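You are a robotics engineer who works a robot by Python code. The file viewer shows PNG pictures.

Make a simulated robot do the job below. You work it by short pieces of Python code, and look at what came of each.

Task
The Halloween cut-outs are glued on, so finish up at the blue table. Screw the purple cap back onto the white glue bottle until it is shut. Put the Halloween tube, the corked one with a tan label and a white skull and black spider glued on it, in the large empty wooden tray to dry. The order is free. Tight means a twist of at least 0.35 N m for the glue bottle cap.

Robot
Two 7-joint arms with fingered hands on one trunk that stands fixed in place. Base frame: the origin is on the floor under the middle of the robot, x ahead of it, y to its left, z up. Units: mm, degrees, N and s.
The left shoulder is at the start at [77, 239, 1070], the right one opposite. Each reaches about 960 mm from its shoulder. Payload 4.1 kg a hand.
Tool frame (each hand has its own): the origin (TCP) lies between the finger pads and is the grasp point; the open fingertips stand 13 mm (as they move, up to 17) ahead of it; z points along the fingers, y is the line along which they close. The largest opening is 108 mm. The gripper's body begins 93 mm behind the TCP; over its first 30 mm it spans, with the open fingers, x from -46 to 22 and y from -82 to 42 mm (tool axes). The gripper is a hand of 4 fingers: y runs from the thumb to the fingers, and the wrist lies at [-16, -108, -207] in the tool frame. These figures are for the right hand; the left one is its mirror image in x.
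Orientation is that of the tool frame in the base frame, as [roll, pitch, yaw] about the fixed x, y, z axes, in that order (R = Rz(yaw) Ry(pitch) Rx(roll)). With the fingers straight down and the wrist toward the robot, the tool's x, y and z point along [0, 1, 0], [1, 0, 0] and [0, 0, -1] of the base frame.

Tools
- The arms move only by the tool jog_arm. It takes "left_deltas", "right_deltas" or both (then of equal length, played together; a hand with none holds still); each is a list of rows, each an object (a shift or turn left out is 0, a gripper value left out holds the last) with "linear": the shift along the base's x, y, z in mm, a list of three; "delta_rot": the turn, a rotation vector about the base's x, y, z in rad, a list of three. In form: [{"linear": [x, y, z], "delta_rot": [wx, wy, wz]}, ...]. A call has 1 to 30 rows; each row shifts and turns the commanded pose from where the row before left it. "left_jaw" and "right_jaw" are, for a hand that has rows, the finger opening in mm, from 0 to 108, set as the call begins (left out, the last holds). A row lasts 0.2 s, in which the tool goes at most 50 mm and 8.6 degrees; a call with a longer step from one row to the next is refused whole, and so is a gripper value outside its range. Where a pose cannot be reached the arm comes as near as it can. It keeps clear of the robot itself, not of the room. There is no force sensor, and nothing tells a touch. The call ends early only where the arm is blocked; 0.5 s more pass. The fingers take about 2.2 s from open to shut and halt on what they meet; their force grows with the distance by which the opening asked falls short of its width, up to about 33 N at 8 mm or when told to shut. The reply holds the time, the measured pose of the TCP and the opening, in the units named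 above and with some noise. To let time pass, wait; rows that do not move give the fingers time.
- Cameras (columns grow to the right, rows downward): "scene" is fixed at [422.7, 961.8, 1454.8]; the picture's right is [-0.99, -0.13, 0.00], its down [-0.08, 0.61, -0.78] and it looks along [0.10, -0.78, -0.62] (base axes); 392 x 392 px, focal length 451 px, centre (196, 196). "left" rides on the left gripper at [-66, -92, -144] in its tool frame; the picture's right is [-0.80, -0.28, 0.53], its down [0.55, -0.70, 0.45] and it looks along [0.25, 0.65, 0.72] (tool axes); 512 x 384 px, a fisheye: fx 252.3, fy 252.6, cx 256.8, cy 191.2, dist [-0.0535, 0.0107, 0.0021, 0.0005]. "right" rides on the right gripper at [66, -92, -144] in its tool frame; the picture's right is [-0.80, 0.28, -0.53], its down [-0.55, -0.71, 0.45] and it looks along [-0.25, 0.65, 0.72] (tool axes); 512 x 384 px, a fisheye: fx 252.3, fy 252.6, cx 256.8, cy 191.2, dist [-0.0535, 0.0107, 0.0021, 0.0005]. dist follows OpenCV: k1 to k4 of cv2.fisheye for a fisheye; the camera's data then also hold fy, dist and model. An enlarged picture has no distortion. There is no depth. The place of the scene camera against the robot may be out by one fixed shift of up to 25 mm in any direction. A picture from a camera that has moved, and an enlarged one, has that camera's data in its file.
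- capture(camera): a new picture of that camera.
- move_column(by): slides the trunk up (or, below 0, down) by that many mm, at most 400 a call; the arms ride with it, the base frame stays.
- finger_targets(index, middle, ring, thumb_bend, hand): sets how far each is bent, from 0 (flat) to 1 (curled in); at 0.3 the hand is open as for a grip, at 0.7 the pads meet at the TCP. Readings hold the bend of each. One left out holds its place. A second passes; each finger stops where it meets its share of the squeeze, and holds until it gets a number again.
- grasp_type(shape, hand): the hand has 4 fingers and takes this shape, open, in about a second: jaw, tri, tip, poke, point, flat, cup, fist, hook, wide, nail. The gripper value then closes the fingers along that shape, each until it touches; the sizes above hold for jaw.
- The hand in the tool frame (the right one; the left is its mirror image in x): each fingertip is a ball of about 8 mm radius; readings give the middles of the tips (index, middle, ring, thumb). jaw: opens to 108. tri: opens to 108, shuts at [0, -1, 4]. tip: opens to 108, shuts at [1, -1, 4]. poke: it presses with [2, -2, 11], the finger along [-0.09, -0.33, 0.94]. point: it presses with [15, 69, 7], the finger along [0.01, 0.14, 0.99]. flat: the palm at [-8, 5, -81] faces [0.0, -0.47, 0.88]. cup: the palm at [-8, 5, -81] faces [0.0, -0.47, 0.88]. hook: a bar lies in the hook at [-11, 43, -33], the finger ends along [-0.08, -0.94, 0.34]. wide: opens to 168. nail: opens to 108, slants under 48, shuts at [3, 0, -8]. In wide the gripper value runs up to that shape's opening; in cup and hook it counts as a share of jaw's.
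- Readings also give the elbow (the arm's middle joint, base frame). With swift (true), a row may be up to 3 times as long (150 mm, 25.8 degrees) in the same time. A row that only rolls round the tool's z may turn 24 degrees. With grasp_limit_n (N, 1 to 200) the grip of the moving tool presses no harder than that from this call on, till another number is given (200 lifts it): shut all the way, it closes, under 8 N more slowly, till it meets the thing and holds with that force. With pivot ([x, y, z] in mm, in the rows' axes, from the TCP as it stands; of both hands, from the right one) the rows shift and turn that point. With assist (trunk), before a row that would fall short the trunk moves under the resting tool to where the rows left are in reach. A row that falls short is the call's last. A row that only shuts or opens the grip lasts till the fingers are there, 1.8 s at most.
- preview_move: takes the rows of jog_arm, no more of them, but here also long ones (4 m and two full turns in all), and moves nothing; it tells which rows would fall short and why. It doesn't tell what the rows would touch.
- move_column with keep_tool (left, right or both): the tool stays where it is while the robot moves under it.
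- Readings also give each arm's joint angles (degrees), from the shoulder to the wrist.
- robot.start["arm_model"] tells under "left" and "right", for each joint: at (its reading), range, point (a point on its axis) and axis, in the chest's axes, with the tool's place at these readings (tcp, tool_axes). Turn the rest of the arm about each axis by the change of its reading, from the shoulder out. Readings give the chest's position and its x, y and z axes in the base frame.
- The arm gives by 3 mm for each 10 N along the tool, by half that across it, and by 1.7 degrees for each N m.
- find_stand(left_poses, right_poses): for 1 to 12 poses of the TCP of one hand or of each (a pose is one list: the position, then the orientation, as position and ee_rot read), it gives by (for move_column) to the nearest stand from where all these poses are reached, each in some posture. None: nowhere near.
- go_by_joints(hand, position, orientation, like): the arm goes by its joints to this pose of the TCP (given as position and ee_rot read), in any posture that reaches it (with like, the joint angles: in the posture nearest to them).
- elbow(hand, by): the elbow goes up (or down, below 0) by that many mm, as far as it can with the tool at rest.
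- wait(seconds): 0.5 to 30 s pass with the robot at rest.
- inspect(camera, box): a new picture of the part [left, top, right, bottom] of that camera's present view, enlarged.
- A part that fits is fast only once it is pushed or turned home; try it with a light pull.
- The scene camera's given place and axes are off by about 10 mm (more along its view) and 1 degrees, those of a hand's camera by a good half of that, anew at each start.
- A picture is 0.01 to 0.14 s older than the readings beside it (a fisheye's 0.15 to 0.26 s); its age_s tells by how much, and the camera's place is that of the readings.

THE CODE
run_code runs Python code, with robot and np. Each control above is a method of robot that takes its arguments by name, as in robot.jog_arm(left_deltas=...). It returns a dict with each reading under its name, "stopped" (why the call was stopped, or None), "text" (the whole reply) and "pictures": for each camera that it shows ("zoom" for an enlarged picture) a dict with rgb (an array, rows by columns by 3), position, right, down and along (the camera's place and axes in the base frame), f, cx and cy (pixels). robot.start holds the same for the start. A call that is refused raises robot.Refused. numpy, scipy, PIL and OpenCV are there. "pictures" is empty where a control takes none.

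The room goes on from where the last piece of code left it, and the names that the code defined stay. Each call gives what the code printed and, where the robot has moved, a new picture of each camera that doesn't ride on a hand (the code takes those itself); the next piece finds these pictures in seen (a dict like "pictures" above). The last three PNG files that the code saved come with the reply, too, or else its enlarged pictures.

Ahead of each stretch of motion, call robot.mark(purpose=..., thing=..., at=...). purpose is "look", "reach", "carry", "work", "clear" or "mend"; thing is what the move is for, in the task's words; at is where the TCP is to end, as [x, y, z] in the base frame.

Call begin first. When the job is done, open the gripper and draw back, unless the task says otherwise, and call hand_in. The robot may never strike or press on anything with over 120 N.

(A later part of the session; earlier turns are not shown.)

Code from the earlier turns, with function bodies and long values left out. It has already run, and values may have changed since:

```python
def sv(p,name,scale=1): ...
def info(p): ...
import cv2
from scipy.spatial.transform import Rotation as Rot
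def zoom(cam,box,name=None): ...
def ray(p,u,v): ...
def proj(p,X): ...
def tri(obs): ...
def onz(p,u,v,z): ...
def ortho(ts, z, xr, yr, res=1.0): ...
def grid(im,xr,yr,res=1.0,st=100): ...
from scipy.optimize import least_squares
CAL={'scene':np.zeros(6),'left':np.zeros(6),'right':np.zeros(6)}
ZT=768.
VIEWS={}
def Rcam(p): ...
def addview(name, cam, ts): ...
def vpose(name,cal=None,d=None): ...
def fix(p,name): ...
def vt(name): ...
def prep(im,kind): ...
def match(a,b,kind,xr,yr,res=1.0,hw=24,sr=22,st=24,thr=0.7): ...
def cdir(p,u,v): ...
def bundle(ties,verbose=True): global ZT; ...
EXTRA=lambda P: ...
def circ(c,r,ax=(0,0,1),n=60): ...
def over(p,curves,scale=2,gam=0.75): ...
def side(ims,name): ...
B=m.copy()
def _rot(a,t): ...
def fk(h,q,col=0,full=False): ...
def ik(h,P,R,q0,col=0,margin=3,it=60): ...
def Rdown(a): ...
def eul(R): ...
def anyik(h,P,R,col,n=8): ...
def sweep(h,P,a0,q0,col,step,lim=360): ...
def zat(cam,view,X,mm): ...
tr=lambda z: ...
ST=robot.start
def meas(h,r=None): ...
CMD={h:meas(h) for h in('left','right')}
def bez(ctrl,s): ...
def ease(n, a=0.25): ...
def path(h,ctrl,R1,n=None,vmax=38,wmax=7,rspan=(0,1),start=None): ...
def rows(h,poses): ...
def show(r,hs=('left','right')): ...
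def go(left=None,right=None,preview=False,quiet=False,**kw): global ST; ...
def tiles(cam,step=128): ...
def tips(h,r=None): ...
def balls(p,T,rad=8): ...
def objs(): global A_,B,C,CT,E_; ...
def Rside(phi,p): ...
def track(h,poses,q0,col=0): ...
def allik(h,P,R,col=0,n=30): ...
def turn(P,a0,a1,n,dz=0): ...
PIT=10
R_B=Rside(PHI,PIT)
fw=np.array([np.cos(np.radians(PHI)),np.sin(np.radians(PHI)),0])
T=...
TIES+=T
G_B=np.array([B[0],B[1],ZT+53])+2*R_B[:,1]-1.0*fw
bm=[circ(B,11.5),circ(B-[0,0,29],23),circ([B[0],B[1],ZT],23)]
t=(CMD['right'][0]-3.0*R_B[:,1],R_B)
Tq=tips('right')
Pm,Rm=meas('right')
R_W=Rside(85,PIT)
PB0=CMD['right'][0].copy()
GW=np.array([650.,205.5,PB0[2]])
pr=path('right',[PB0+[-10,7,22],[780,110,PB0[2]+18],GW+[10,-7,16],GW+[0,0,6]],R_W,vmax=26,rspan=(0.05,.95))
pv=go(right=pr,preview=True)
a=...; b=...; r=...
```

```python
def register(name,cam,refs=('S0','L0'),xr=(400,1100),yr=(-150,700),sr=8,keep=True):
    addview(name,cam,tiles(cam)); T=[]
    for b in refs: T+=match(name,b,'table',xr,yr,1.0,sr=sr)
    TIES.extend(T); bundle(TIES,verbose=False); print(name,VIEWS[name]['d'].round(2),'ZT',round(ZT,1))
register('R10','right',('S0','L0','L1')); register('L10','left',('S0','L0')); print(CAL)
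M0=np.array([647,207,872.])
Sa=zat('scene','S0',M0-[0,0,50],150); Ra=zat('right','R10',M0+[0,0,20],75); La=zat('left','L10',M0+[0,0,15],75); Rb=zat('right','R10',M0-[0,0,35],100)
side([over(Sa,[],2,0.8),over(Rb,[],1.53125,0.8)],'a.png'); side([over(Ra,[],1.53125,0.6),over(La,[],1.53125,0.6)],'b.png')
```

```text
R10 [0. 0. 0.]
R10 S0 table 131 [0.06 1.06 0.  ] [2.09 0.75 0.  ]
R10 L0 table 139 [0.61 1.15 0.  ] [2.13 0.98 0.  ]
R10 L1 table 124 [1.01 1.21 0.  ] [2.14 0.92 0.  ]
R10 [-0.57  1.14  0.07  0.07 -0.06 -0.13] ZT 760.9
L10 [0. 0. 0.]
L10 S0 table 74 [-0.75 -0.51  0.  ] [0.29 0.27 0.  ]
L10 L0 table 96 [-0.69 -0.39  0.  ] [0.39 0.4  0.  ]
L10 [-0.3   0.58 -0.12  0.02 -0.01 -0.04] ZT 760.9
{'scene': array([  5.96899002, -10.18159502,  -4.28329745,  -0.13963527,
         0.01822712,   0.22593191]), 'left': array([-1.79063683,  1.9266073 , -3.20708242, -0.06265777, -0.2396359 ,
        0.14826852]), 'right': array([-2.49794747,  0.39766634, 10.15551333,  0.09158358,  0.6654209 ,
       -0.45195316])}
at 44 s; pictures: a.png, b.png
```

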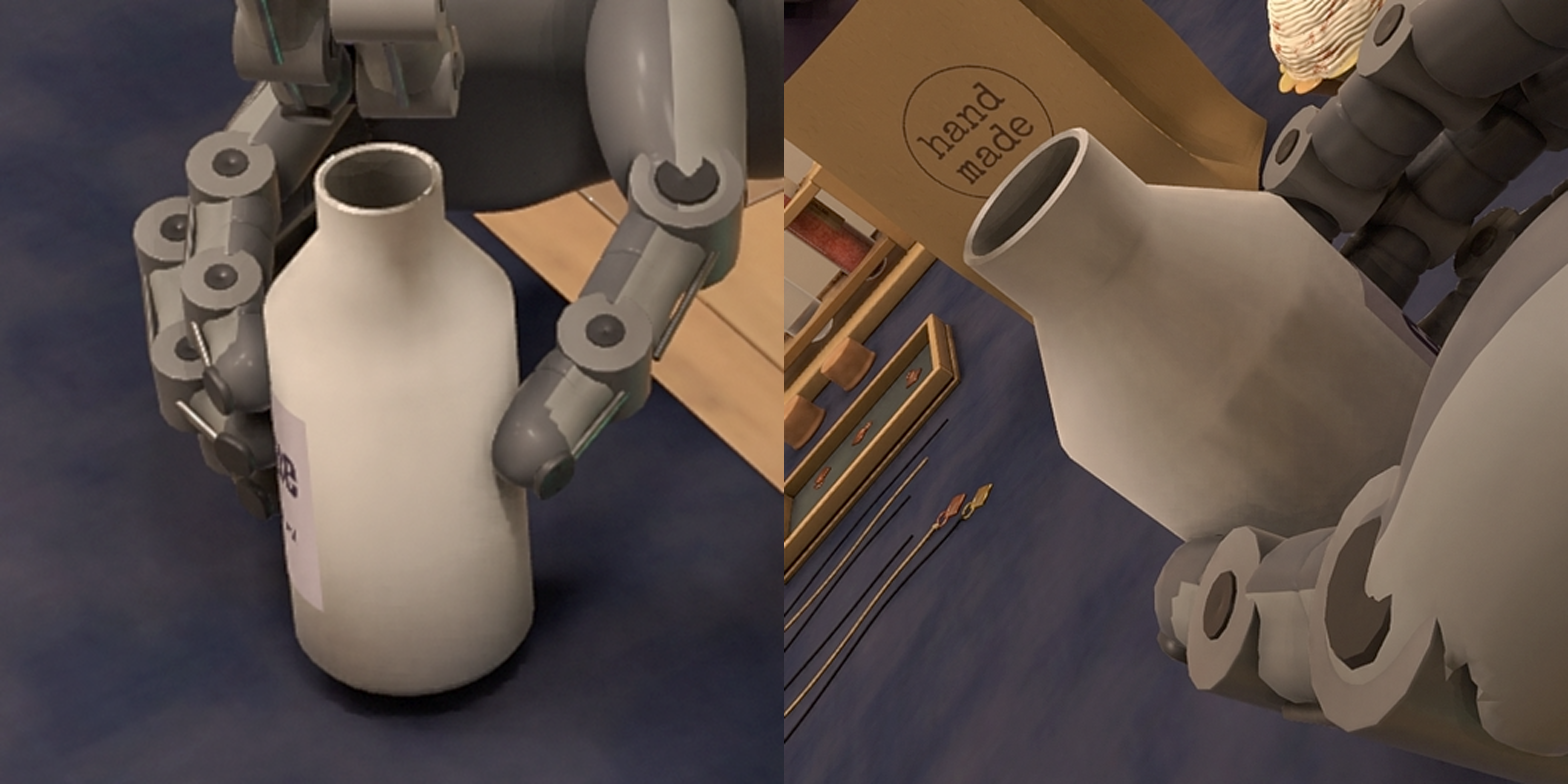

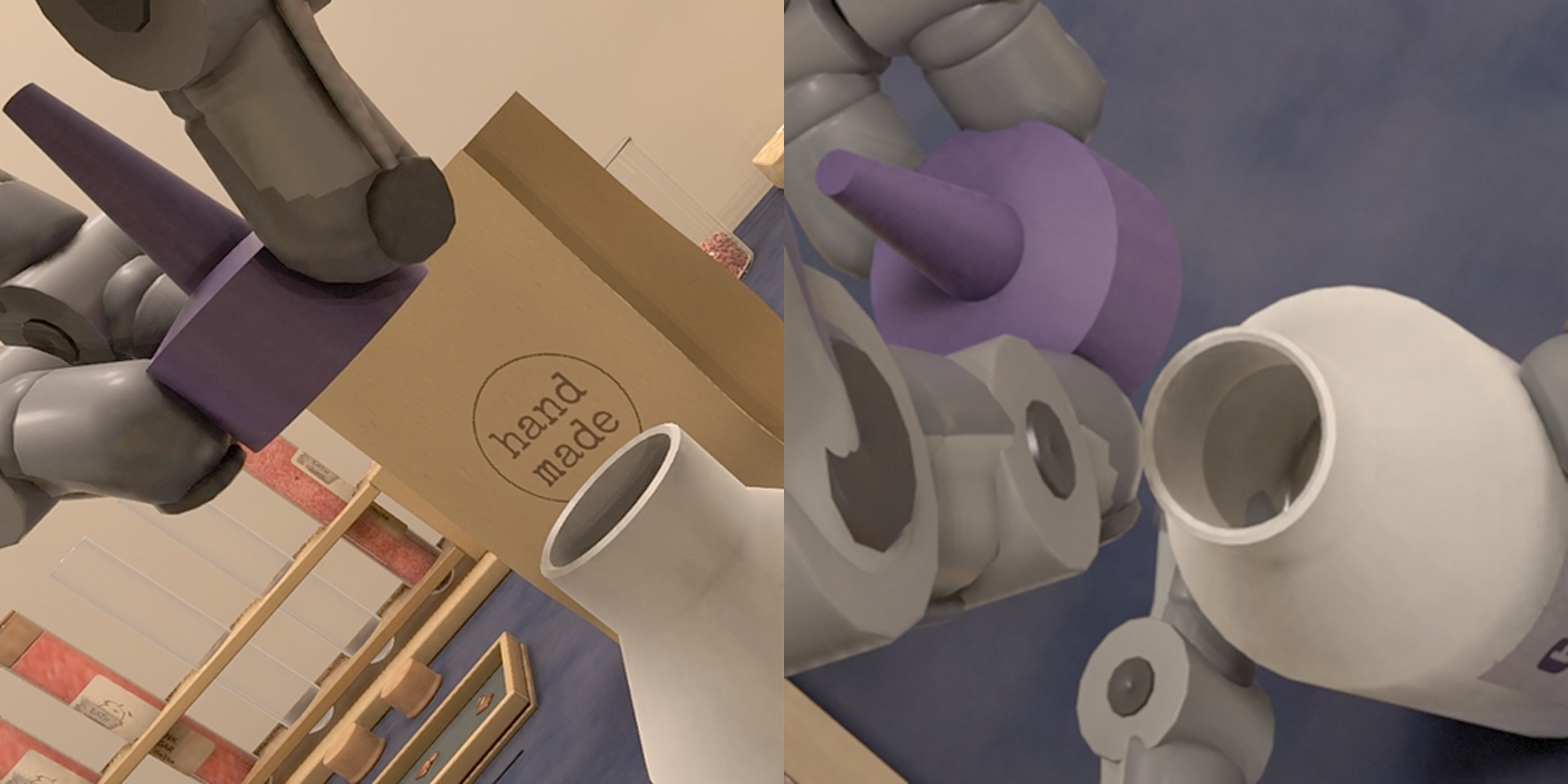

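```python
k=1.53125
M=tri([(Sa,378.5/2,179/2),(Ra,611/k,500.5/k),(La,(1239-784)/k,435/k)]); print('mouth',M); M=M[0]
tp=tri([(Ra,18/k,97/k),(La,(835-784)/k,174/k)]); print('tip',tp)
def fitcyl(x0,obs):
    # x: point on axis (3), tilt about x,y (deg). obs: (picture,u,v,kind,r,h) kind 'sil' = outline of a cylinder of radius r; 'rim' = circle radius r at height h; 'pt' = axis point at h
    def axis(x): return Rot.from_rotvec(np.radians([x[3],x[4],0])).apply([0,0,1.])
    def res(x):
        a=axis(x); r=[]
        for p,u,v,kind,rad,h in obs:
            o,d=ray(p,u,v); c=x[:3]+a*h
            if kind=='sil':
                n=np.cross(a,d);n/=np.linalg.norm(n); r.append(abs((o-c)@n)-rad)
            elif kind=='pt': r+=list(np.cross(c-o,d))
            else: r.append(np.linalg.norm(np.cross(circ(c,rad,a,720)-o,d),axis=1).min())
        return np.array(r)
    s=least_squares(res,np.array(x0,float),diff_step=None,x_scale=1.0); return s.x,axis(s.x),res(s.x).round(2)
ob=[(Sa,378.5/2,179/2,'pt',0,0),(Ra,611/k,500.5/k,'pt',0,0),(La,(1239-784)/k,435/k,'pt',0,0),
    (Sa,265/2,312/2,'sil',23.2,0),(Sa,295/2,625/2,'sil',23.2,0),(Sa,517/2,300/2,'sil',23.2,0),(Sa,533/2,595/2,'sil',23.2,0),
    (Rb,(1290-784)/k,203/k,'sil',23.2,0),(Rb,(1437-784)/k,351/k,'sil',23.2,0),(Rb,(1075-784)/k,461/k,'sil',23.2,0),(Rb,(1178-784)/k,537/k,'sil',23.2,0),
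    (La,(1300-784)/k,686/k,'sil',23.2,0),(La,(1540-784)/k,736/k,'sil',23.2,0)]
xb,ab,e=fitcyl(list(M)+[0,0],ob); print('bottle',xb.round(2),e)
oc=[(Ra,18/k,97/k,'pt',0,37.3),(La,(835-784)/k,174/k,'pt',0,37.3),(Ra,147/k,369/k,'rim',13.5,12.3),(Ra,257/k,452/k,'rim',13.5,0),(Ra,428/k,268/k,'rim',13.5,0),(Ra,200/k,410/k,'sil',13.5,0),
    (La,(1116-784)/k,230/k,'rim',13.5,12.3),(La,(1040-784)/k,121/k,'rim',13.5,12.3),(La,(871-784)/k,290/k,'rim',13.5,12.3),(La,(1090-784)/k,325/k,'rim',13.5,12.3),(La,(1182-784)/k,270/k,'rim',13.5,0),(La,(1155-784)/k,365/k,'rim',13.5,0)]
xc,ac,e=fitcyl(list(tp[0]-[0,0,37.3])+[0,0],oc); print('cap',xc.round(2),e)
def botm(x,a): return [circ(x[:3],11.5,a),circ(x[:3]-12*a,11.5,a),circ(x[:3]-29*a,23.2,a),circ(x[:3]-103*a,23.2,a)]
def capm(x,a): return [circ(x[:3],13.5,a),circ(x[:3]+12.3*a,13.5,a),circ(x[:3]+37.3*a,2,a)]
side([over(Sa,botm(xb,ab),2,0.8),over(Rb,botm(xb,ab),k,0.8)],'a.png'); side([over(Ra,botm(xb,ab)+capm(xc,ac),k,0.6),over(La,botm(xb,ab)+capm(xc,ac),k,0.6)],'b.png')
for h,x in(('left',xc),('right',xb)):
    Pm,Rm=meas(h); print(h,'in tool',(Rm.T@(x[:3]-Pm)).round(1))
```

```text
mouth (array([647.3, 203.1, 871.7]), [0.1, 0.4, 0.4])
tip (array([645.3, 208.6, 941.6]), [0.2, 0.2])
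bottle [ 6.4716e+02  2.0292e+02  8.7174e+02  3.7000e+00 -5.0000e-02] [-0.04 -0.13  0.15  0.18 -0.03  0.38 -0.13 -0.45 -0.12 -0.24 -0.08  0.3
 -0.34 -0.07 -0.41 -0.19 -0.25  0.21  0.09]
cap [ 6.4535e+02  2.1008e+02  9.0419e+02  2.2000e+00 -1.6000e-01] [ 0.16 -0.14  0.06 -0.06 -0.12 -0.04  0.3   0.33  0.15 -0.06  0.13  0.04
  0.06  0.21  0.23  0.2 ]
left in tool [ 0.7  0.5 11.1]
right in tool [ 49.8  -2.9 -12. ]
at 44 s; pictures: a.png, b.png
```

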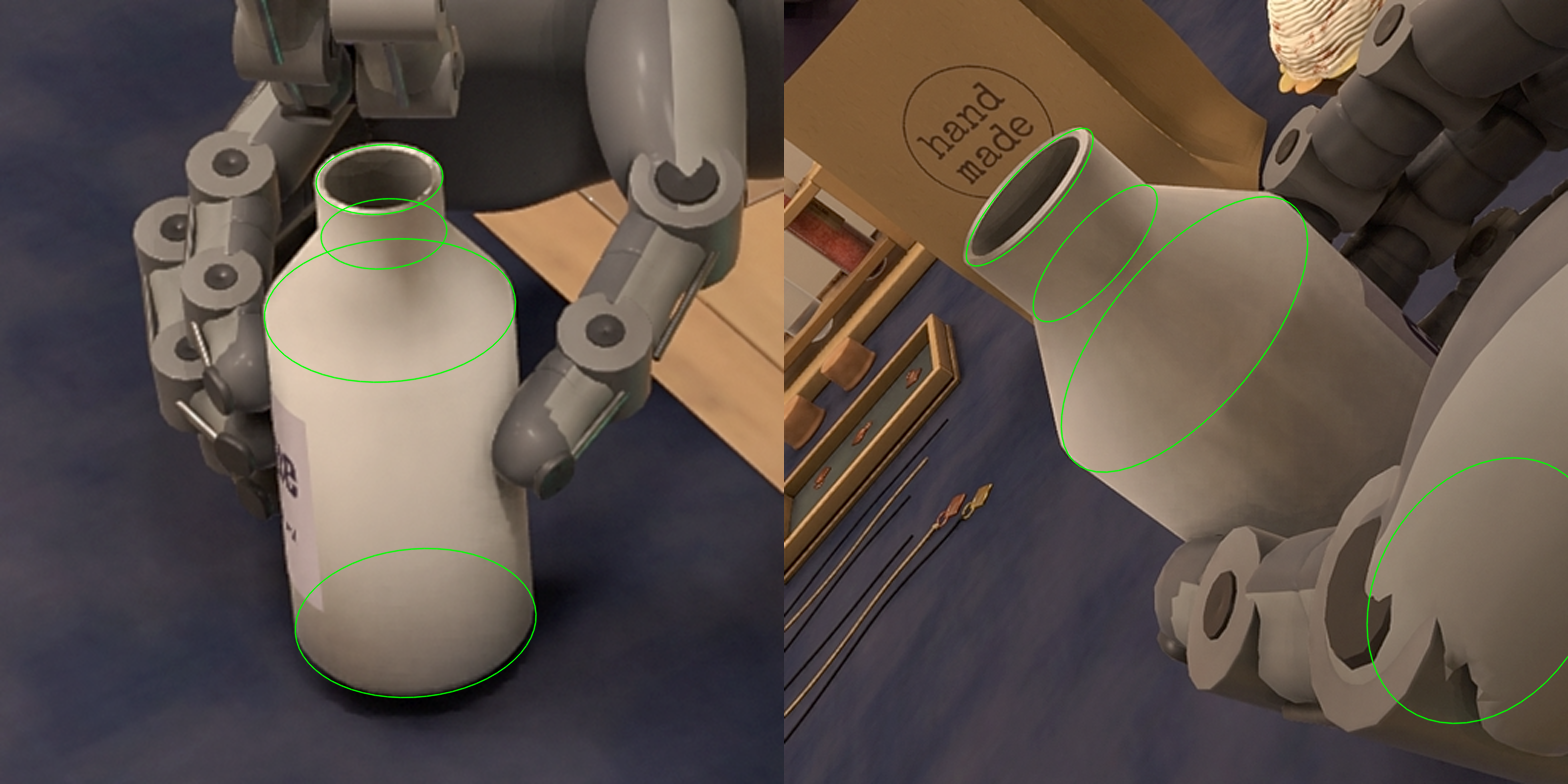

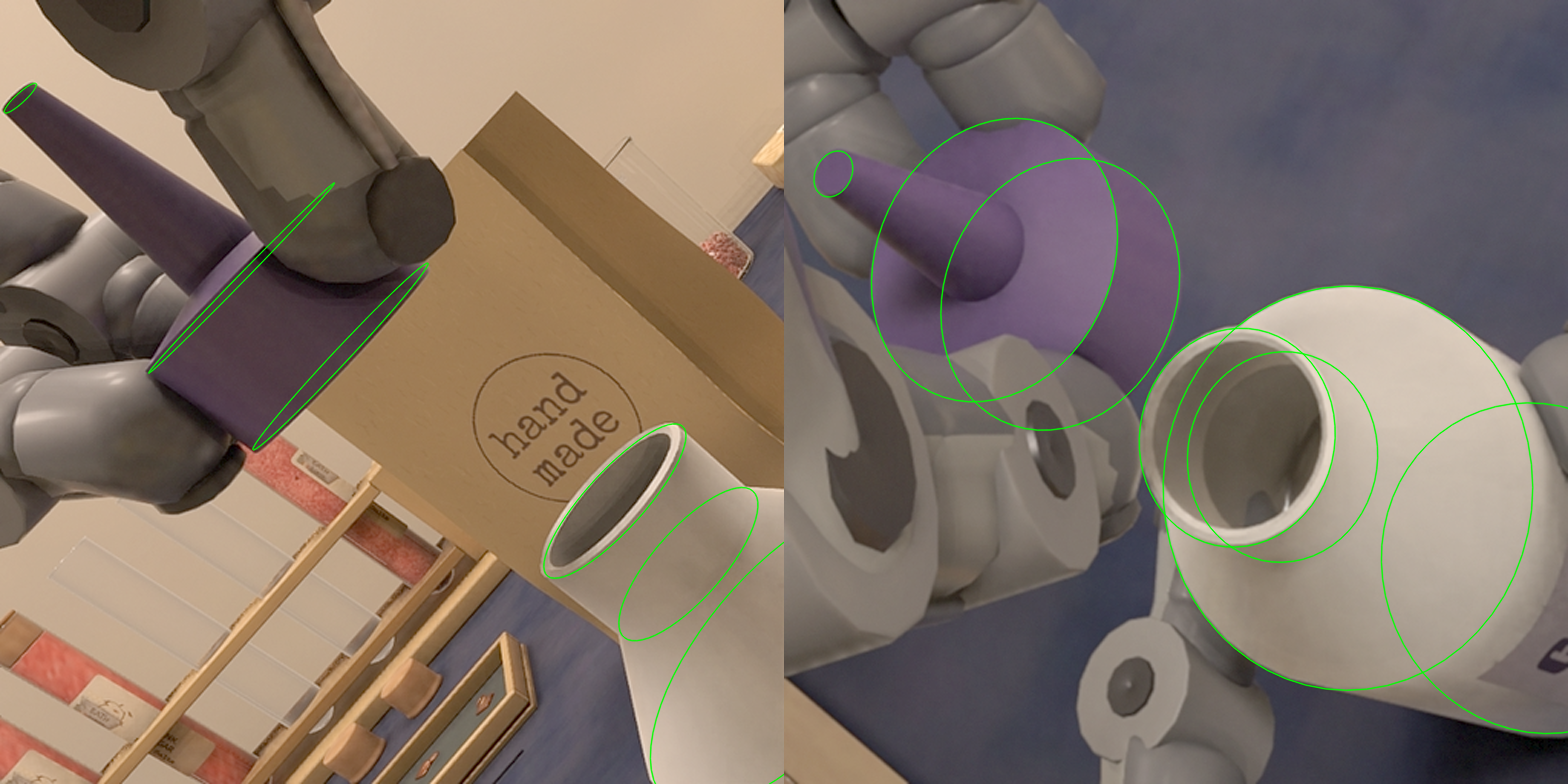

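```python
def align_rot(a,b=(0,0,1.)):
    v=np.cross(a,b); s=np.linalg.norm(v); return Rot.from_rotvec(v/max(s,1e-9)*np.arcsin(s)).as_matrix()
HB=104.9
cb=xb[:3]-HB*ab; Q=align_rot(ab); P,R=CMD['right']
Pn=cb+Q@(P-cb)+[0,0,ZT-cb[2]-0.7]; print(cb,Pn)
r=go(right=path('right',[Pn],Q@R,n=4)); print(r['right_fingertips'])
Mexp=np.array([cb[0],cb[1],ZT+HB])
Q=align_rot(ac); P,R=CMD['left']; cc=xc[:3]
Pn=Mexp+[0,0,3.5]+Q@(P-cc); print(Pn)
robot.mark(purpose='carry',thing='purple cap',at=(Pn-[0,0,10]).tolist())
r=go(left=path('left',[Pn+[0,0,15],Pn],Q@R,vmax=10)); show(r,['right'])
def quickview(name,cam,refs=('S0','L0')):
    register(name,cam,refs)
quickview('R11','right',('S0','L1')); quickview('L11','left')
Sa=zat('scene','S0',Mexp-[0,0,45],150); Ra=zat('right','R11',Mexp+[0,0,15],62); La=zat('left','L11',Mexp+[0,0,12],62); Rb=zat('right','R11',Mexp-[0,0,35],100)
xe=np.array(list(Mexp)+[0,0]); up=np.array([0,0,1.]); xce=xe+[0,0,3.5,0,0]
side([over(Sa,botm(xe,up),2,0.8),over(Rb,botm(xe,up),k,0.8)],'a.png'); side([over(Ra,[],k,0.6),over(La,[],k,0.6)],'b.png')
```

```text
[647.25259268 209.68961761 767.05874233] [650.04735402 208.94806723 813.56980543]
t 45.7 stopped None
right [652.4 208.5 813.7] [179.7, -76.2, 85.3] w 33.3 err [ 2.4 -0.4  0.1] [-0.09  0.21 -0.  ] q [39.6, 11.4, -37.9, 84.1, -149.7, 26.0, -94.3]
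[[10.1, 23.0, 4.6], [-9.4, 26.3, 4.0], [-27.5, 24.5, 0.2], [-1.6, -29.9, 2.7]]
[646.92894297 210.02124597 880.06329738]
t 47.3 stopped None
left [647.6 209.8 881. ] [-178.1, -0.7, -170.2] w 15.7 err [ 0.7 -0.2  0.9] [ 0.21  0.2  -0.19] q [103.1, 45.0, -102.5, 98.3, 99.9, -100.7, 167.2]
t 47.3 stopped None
right [652.2 208.3 813.6] [179.7, -76.2, 85.3] w 33.1 err [ 2.2 -0.6  0. ] [-0.09  0.21 -0.  ] q [39.5, 11.4, -38.1, 83.8, -149.7, 25.7, -94.4]
R11 [0. 0. 0.]
R11 S0 table 135 [ 0.76 -0.94  0.  ] [0.51 0.57 0.  ]
R11 L1 table 127 [ 0.81 -1.02  0.  ] [0.53 0.97 0.  ]
R11 [-0.01 -0.01  0.31  0.05  0.08 -0.04] ZT 760.8
L11 [0. 0. 0.]
L11 S0 table 69 [-0.93  0.05  0.  ] [0.44 0.3  0.  ]
L11 L0 table 91 [-0.99  0.09  0.  ] [0.47 0.3  0.  ]
L11 [-0.02  0.1   0.07 -0.04 -0.1  -0.04] ZT 760.8
at 47 s; pictures: scene, a.png, b.png
```

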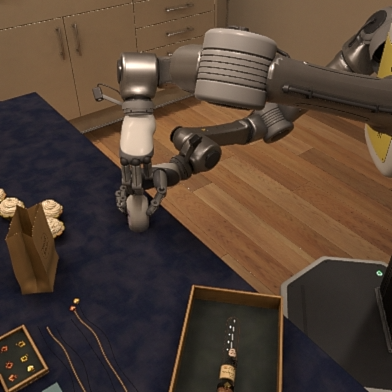

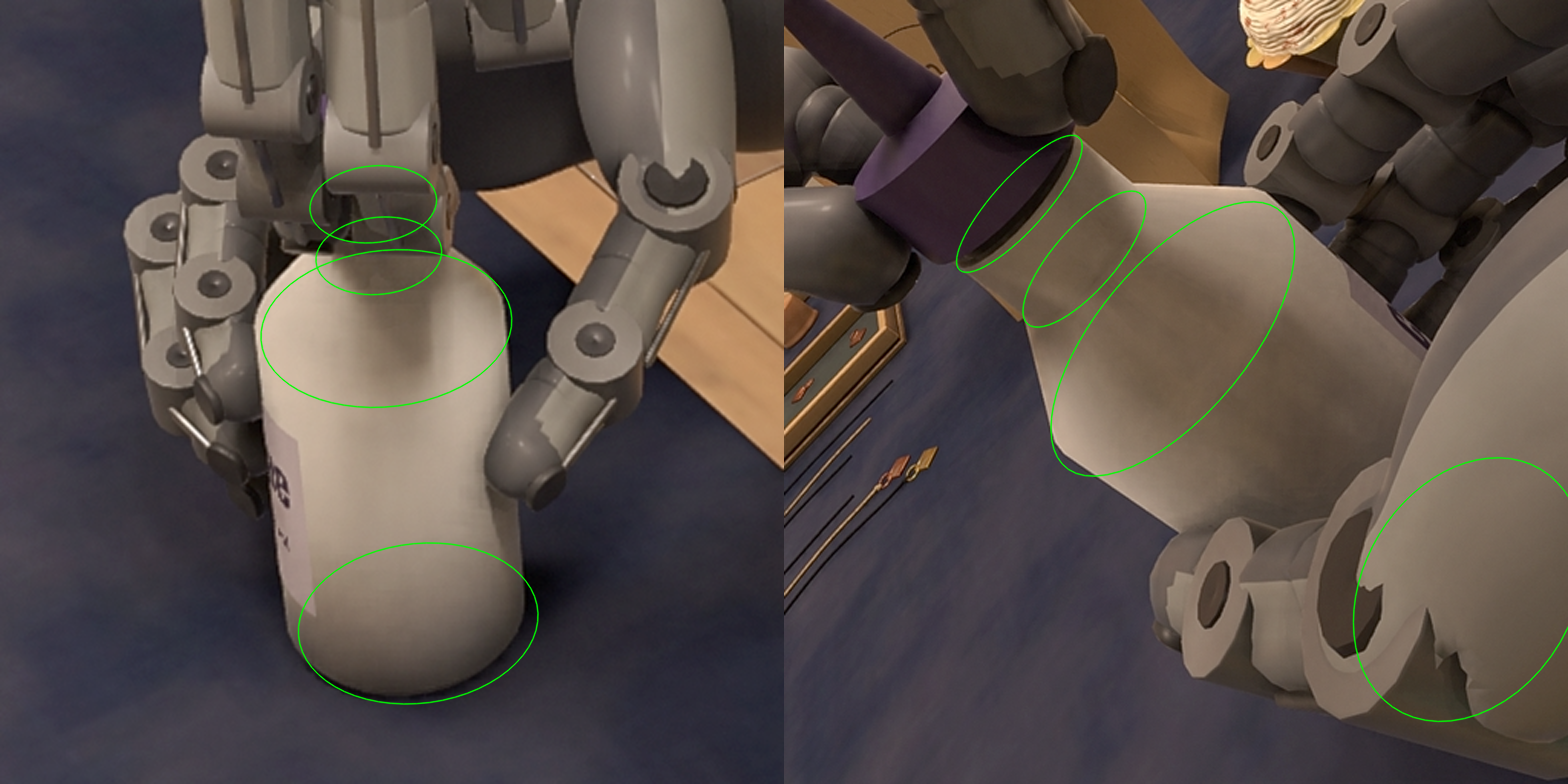

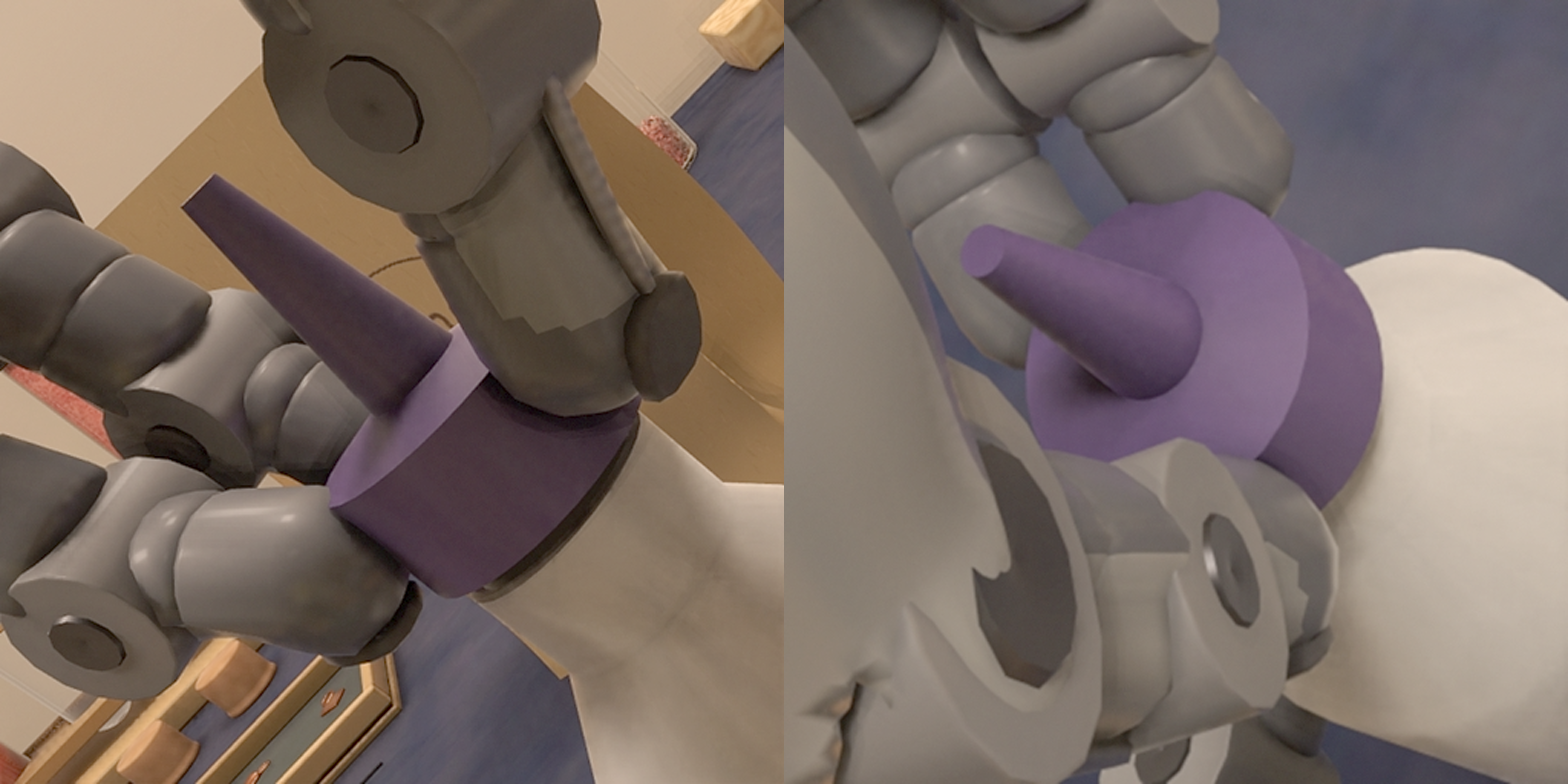

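```python
ob=[(Sa,257/2,330/2,'sil',23.2,0),(Sa,285/2,620/2,'sil',23.2,0),(Sa,506/2,320/2,'sil',23.2,0),(Sa,523/2,590/2,'sil',23.2,0),
    (Rb,(1280-784)/k,200/k,'sil',23.2,0),(Rb,(1427-784)/k,348/k,'sil',23.2,0),(Rb,(1065-784)/k,457/k,'sil',23.2,0),(Rb,(1170-784)/k,527/k,'sil',23.2,0),
    (Ra,500/k,620/k,'sil',11.6,0),(Ra,555/k,666/k,'sil',11.6,0),(Ra,660/k,432/k,'sil',11.6,0),(Ra,710/k,473/k,'sil',11.6,0),
    (Ra,560/k,556/k,'rim',11.6,0),(Ra,600/k,510/k,'rim',11.6,0),(Ra,480/k,604/k,'rim',11.6,0),
    (La,(1300-784)/k,705/k,'sil',23.2,0),(La,(1560-784)/k,754/k,'sil',23.2,0),(La,(1430-784)/k,248/k,'rim',23.2,-29),(La,(1520-784)/k,269/k,'rim',23.2,-29)]
xb,ab,e=fitcyl(list(Mexp)+[0,0],ob); print('bottle',xb.round(2).tolist(),e)
oc=[(Ra,198.5/k,191/k,'pt',0,37.3),(La,(985-784)/k,251/k,'pt',0,37.3),(Ra,331/k,500/k,'rim',13.5,12.3),(Ra,440/k,432/k,'rim',13.5,12.3),(Ra,445/k,597/k,'rim',13.5,0),(Ra,639/k,402/k,'rim',13.5,0),(Ra,560/k,523/k,'rim',13.5,0),(Ra,400/k,563/k,'sil',13.5,0),
    (La,(1308-784)/k,320/k,'rim',13.5,12.3),(La,(1210-784)/k,191/k,'rim',13.5,12.3),(La,(1027-784)/k,385/k,'rim',13.5,12.3),(La,(1275-784)/k,432/k,'rim',13.5,12.3),(La,(1383-784)/k,370/k,'rim',13.5,0),(La,(1352-784)/k,475/k,'rim',13.5,0)]
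xc,ac,e=fitcyl(list(Mexp+[0,0,3.5])+[0,0],oc); print('cap',xc.round(2).tolist(),e)
side([over(Ra,botm(xb,ab)+capm(xc,ac),k,0.6),over(La,botm(xb,ab)+capm(xc,ac),k,0.6)],'b.png')
for h,x in(('left',xc),('right',xb)):
    Pm,Rm=meas(h); print(h,'in tool',(Rm.T@(x[:3]-Pm)).round(1))
```

```text
bottle [647.76, 209.74, 866.68, 1.47, -1.24] [-0.78 -1.13  0.22  0.66  0.94  0.81 -0.45 -1.16 -0.    0.18 -0.58 -0.24
  0.06  0.26  0.28 -0.69 -2.51  0.61  0.32]
cap [648.68, 210.38, 868.99, -0.55, -0.16] [ 0.23 -0.2  -0.17  0.   -0.1  -0.07  0.28  0.04  0.05  0.07  0.32 -0.04
  0.2   0.15  0.13  0.27  0.05  0.06]
left in tool [-1.3  0.8 12. ]
right in tool [ 51.8  -4.5 -11.6]
at 47 s; pictures: b.png
```

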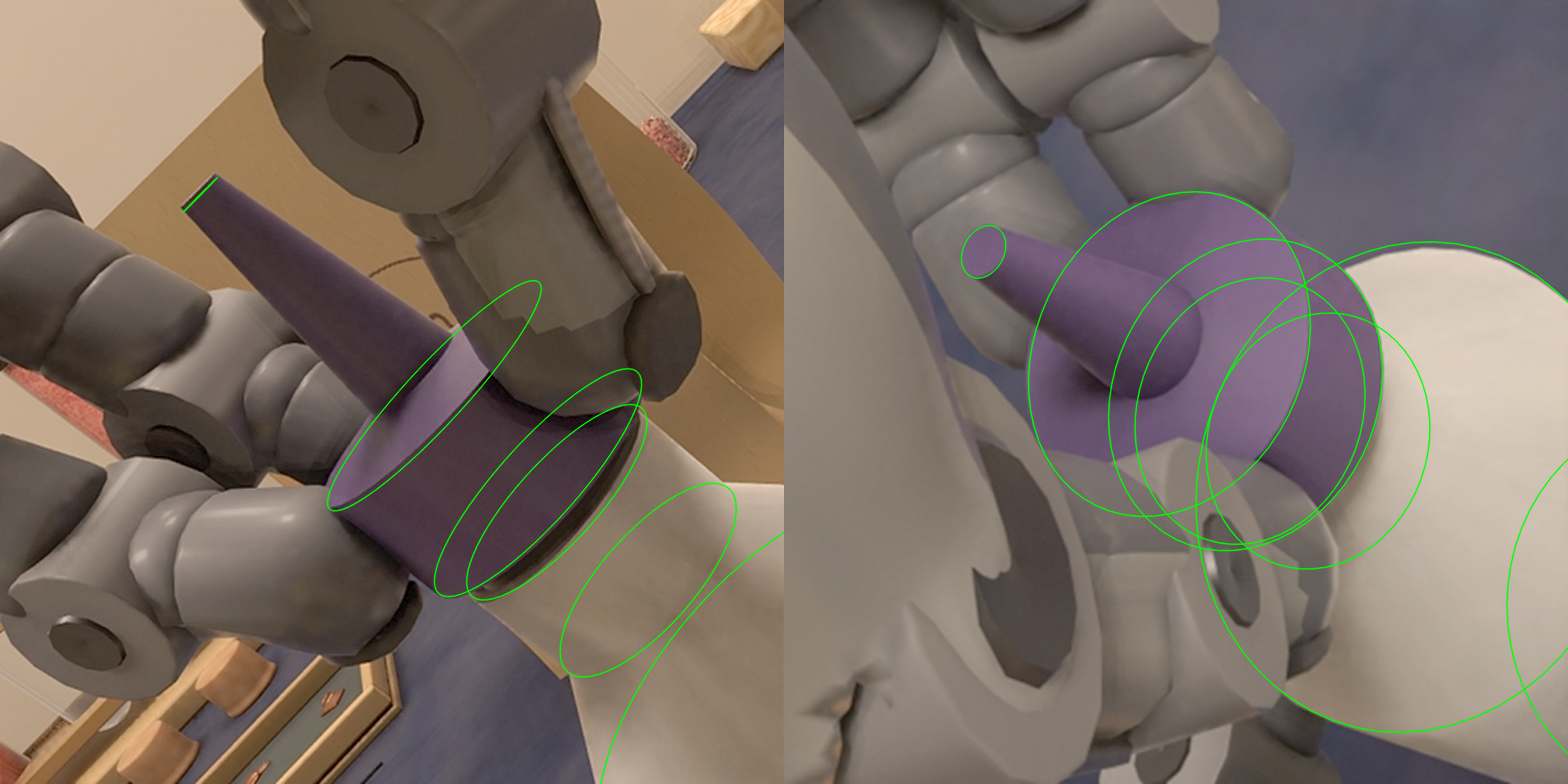

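```python
from scipy.ndimage import map_coordinates, gaussian_filter
def axis_of(x): return Rot.from_rotvec(np.radians([x[3],x[4],0])).apply([0,0,1.])
def silpts(p,x,rad,hs,sgn):
    a=axis_of(x); out=[]
    for h in hs:
        c=x[:3]+a*h; v=p['position']-c; v=v-(v@a)*a; D=np.linalg.norm(v); v/=D; w=np.cross(a,v)*sgn
        n=v*rad/D+w*np.sqrt(1-(rad/D)**2); out.append((c+rad*n,n))
    return out
def snap(p,X,n,rng_mm=2.0):
    s=np.linspace(-rng_mm,rng_mm,81); uv=proj(p,X+np.outer(s,n))
    H,W_=p['rgb'].shape[:2]
    if uv.min()<2 or uv[:,0].max()>W_-2 or uv[:,1].max()>H-2: return None
    im=gaussian_filter(np.asarray(p['rgb'],float),(0.7,0.7,0))
    pr=np.stack([map_coordinates(im[...,c],[uv[:,1]-.5,uv[:,0]-.5],order=3) for c in range(3)],1)
    g=np.linalg.norm(np.gradient(pr,axis=0),axis=1); i=np.argmax(g)
    if i<3 or i>77: return None
    return uv[i],g[i]
Lb=zat('left','L11',Mexp-[0,0,50],110)
def snapfit(x,specs,extra=(),it=2,rngs=(2.2,1.0)):
    for j in range(it):
        ob=list(extra)
        for p,rad,hs,sgn in specs:
            for X,n in silpts(p,x,rad,hs,sgn):
                s=snap(p,X,n,rngs[j])
                if s is not None and s[1]>1.0: ob.append((p,s[0][0],s[0][1],'sil',rad,0))
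        x,a,e=fitcyl(x,ob)
    return x,a,e,ob
x0=np.array([648.2,209.9,866.2,0.3,-0.8])
ims=[]
for p in (Sa,Rb,Lb):
    cs=[]
    for sg in(1,-1): cs+=[X for X,n in silpts(p,x0,23.2,np.arange(-30,-101,-10),sg)]
    im=over(p,cs,784/p['rgb'].shape[0],0.8)
    for sg in(1,-1):
        X=silpts(p,x0,30,[-30],sg)[0][0]; uv=proj(p,X)*784/p['rgb'].shape[0]; cv2.putText(im,str(sg),tuple(uv.astype(int)),0,0.8,(0,255,0),2)
    ims.append(im)
side(ims[:2],'a.png'); side(ims[2:],'b.png')
```

```text
at 47 s; pictures: a.png, b.png
```

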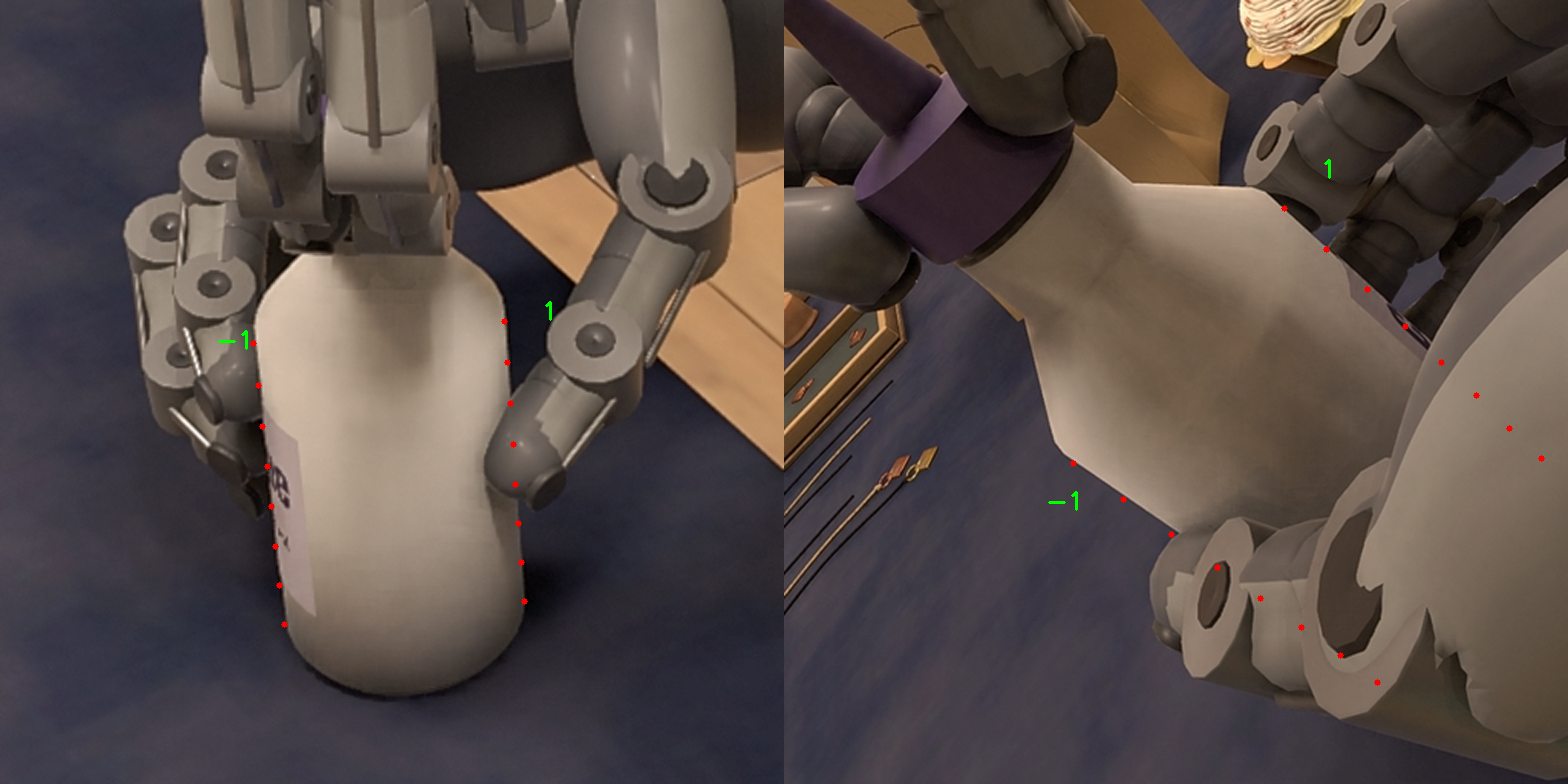

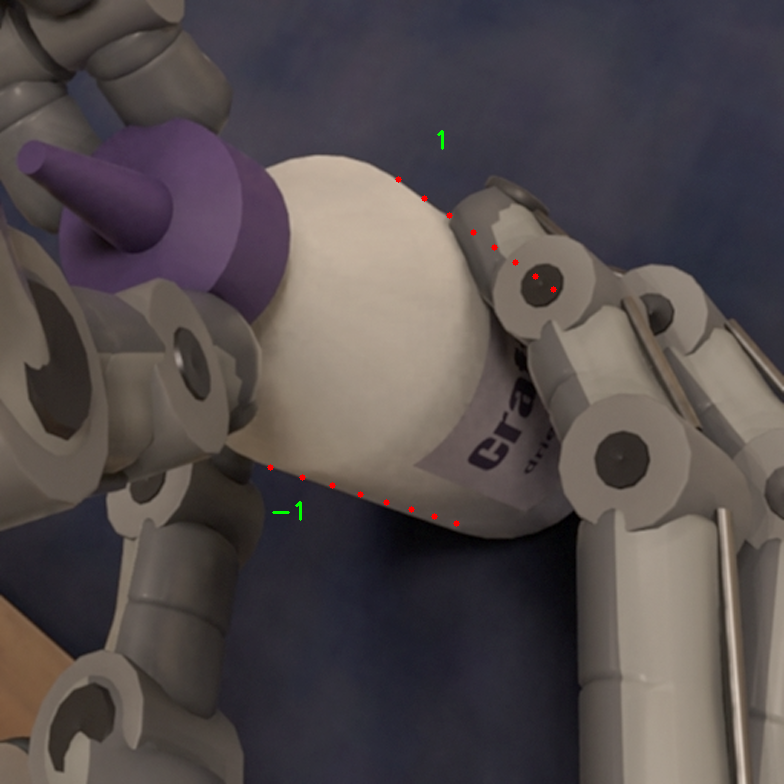

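```python
specs=[(Sa,23.1,[-32,-36,-42,-80,-88,-96],1),(Sa,23.1,[-80,-86,-92,-98],-1),(Rb,23.1,[-31,-35,-40,-45],-1),(Rb,23.1,[-31,-36,-40],1),(Lb,23.1,[-32,-38,-44],1),(Lb,23.1,[-35,-45,-55,-65,-75,-85],-1),
       (Ra,11.6,[-2,-5,-8],1),(Ra,11.6,[-2,-5,-8],-1)]
xb,ab,e,ob=snapfit(x0,specs,extra=[(Ra,560/k,556/k,'rim',11.6,0),(Ra,600/k,510/k,'rim',11.6,0)],rngs=(1.3,0.8))
print(xb.round(2).tolist(),e); print('cap',xc.round(2).tolist())
```

```text
[648.06, 210.61, 866.15, -1.21, -1.07] [ 0.02  0.01  0.28  0.19  0.17 -0.02 -0.04  0.08  0.09  0.06 -0.22 -0.18
 -0.19 -0.21 -0.23 -0.24 -0.01  0.01  0.07 -0.   -0.    0.02 -0.1  -0.12
 -0.13 -0.09 -0.09 -0.09 -0.01 -0.01  0.01 -0.11  0.05  0.39]
cap [648.68, 210.38, 868.99, -0.55, -0.16]
at 47 s; pictures: none, as the robot has not moved
```

```python
P,R=CMD['left']; PL0=P.copy()
r=go(left=[(P+[-0.6,0,-0.8],R),(P+[-0.6,0,-2.5],R),(P+[-0.6,0,-4.5],R),(P+[-0.6,0,-6.5],R),(P+[-0.6,0,-8.5],R),(P+[-0.6,0,-9.5],R)]); show(r,['right']); print(r['left_fingertips'])
RBOX=[140,150,260,270]; LBOX=[220,190,320,290]
def hview(cam,box):
    p=zoom(cam,box); c=CAL[cam]; R=Rcam(p); q=dict(p); q['position']=p['position']+R@c[:3]; q['right'],q['down'],q['along']=(R@Rot.from_rotvec(np.radians(c[3:])).as_matrix()).T; return q
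LOG=[]
def look(name='a.png'):
    a=hview('right',RBOX); b=hview('left',LBOX); LOG.append((a,b,ST,dict(CMD)))
    side([over(a,[],k,0.6),over(b,[],k,0.6)],name); return a,b
a,b=look()
```

```text
t 49.0 stopped None
left [645.3 208.9 875.6] [-178.3, -0.5, -170.1] w 17.6 err [-1.  -1.1  5. ] [ 0.44  0.04 -0.09] q [105.1, 44.1, -106.0, 98.5, 101.2, -97.8, 167.3]
t 49.0 stopped None
right [652.6 207.2 814.4] [-179.9, -76.2, 84.9] w 33.7 err [ 2.6 -1.7  0.8] [-0.08  0.3  -0.01] q [39.6, 11.5, -38.0, 83.9, -149.6, 25.9, -94.3]
[[-9.9, 14.1, 3.7], [9.5, 13.4, 4.3], [27.5, -4.3, -71.0], [0.9, -20.3, 1.4]]
at 49 s; pictures: scene, a.png
```

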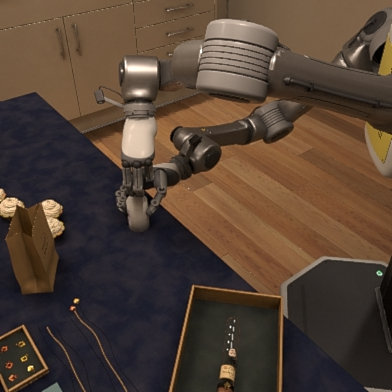

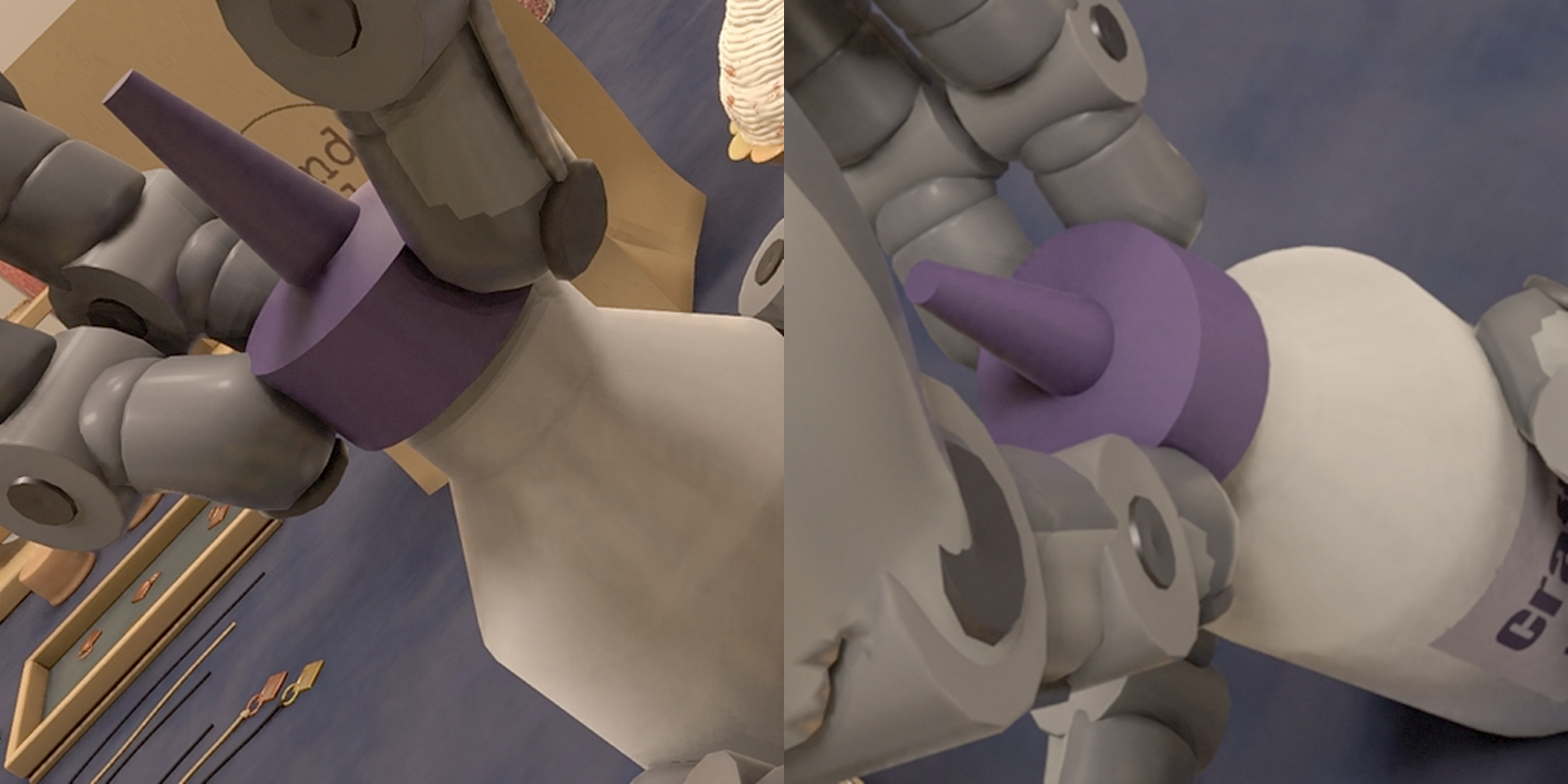

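```python
register('R12','right',('S0','L1')); register('L12','left')
Ra=fix(a,'R12'); La=fix(b,'L12'); Sa=zat('scene','S0',Mexp-[0,0,45],150); Rb=zat('right','R12',Mexp-[0,0,35],100); Lb=zat('left','L12',Mexp-[0,0,50],110)
specs=[(Sa,23.1,[-32,-36,-42,-80,-88,-96],1),(Sa,23.1,[-80,-86,-92,-98],-1),(Rb,23.1,[-31,-35,-40,-45],-1),(Rb,23.1,[-31,-36,-40],1),(Lb,23.1,[-32,-38,-44],1),(Lb,23.1,[-35,-45,-55,-65,-75,-85],-1),
       (Ra,11.6,[-7,-9],1),(Ra,11.6,[-5,-7,-9],-1)]
xb,ab,e,ob=snapfit(xb,specs,extra=[(Ra,487/k,650/k,'rim',23.1,-28.3),(La,(1310-784)/k,246/k,'rim',23.1,-28.3)],rngs=(2,0.8))
print('bottle',xb.round(2).tolist(),e)
oc=[(Ra,119/k,86/k,'pt',0,37.3),(La,(924-784)/k,283/k,'pt',0,37.3),(Ra,249/k,365/k,'rim',13.5,12.3),(Ra,350/k,312/k,'rim',13.5,12.3),(Ra,400/k,252/k,'rim',13.5,12.3),(Ra,375/k,450/k,'rim',13.5,0),(Ra,528/k,295/k,'rim',13.5,0),(Ra,470/k,385/k,'rim',13.5,0),(Ra,348/k,441/k,'sil',13.5,0),
    (La,(1201-784)/k,320/k,'rim',13.5,12.3),(La,(1120-784)/k,220/k,'rim',13.5,12.3),(La,(978-784)/k,385/k,'rim',13.5,12.3),(La,(1175-784)/k,420/k,'rim',13.5,12.3),(La,(1270-784)/k,360/k,'rim',13.5,0),(La,(1245-784)/k,450/k,'rim',13.5,0)]
xc,ac,e=fitcyl(list(Mexp+[0,0,-2])+[0,0],oc); print('cap',xc.round(2).tolist(),e)
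side([over(Ra,botm(xb,ab)+capm(xc,ac),k,0.6),over(La,botm(xb,ab)+capm(xc,ac),k,0.6)],'b.png')
for h,x in(('left',xc),('right',xb)):
    Pm,Rm=meas(h); print(h,'in tool',(Rm.T@(x[:3]-Pm)).round(1))
```

```text
R12 [0. 0. 0.]
R12 S0 table 135 [ 0.2  -0.83  0.  ] [0.51 0.44 0.  ]
R12 L1 table 132 [ 0.3  -0.85  0.  ] [0.48 0.62 0.  ]
R12 [ 0.01  0.18 -0.01  0.04  0.05 -0.04] ZT 760.8
L12 [0. 0. 0.]
L12 S0 table 68 [-1.66  0.02  0.  ] [0.3  0.29 0.  ]
L12 L0 table 88 [-1.58  0.08  0.  ] [0.28 0.43 0.  ]
L12 [-0.96  0.46  0.43 -0.02 -0.   -0.06] ZT 760.8
bottle [649.04, 209.85, 865.31, -1.52, -0.65] [ 0.11  0.15 -0.13 -0.08 -0.09  0.13  0.11  0.29  0.09  0.05 -0.3  -0.25
 -0.46 -0.37 -0.28 -0.18  0.29  0.15  0.05 -0.09 -0.09 -0.11  0.18  0.01
 -0.1  -0.2  -0.33 -0.46 -0.21  0.93]
cap [647.87, 208.16, 865.26, 0.35, -3.58] [ 0.22 -0.17  0.2  -0.29 -0.14  0.11  0.1   0.3   0.29  0.15  0.09  0.31
  0.16  0.04  0.04  0.1   0.09  0.31  0.16]
left in tool [-2.5 -0.9 10.3]
right in tool [50.  -3.8 -9.9]
at 49 s; pictures: b.png
```

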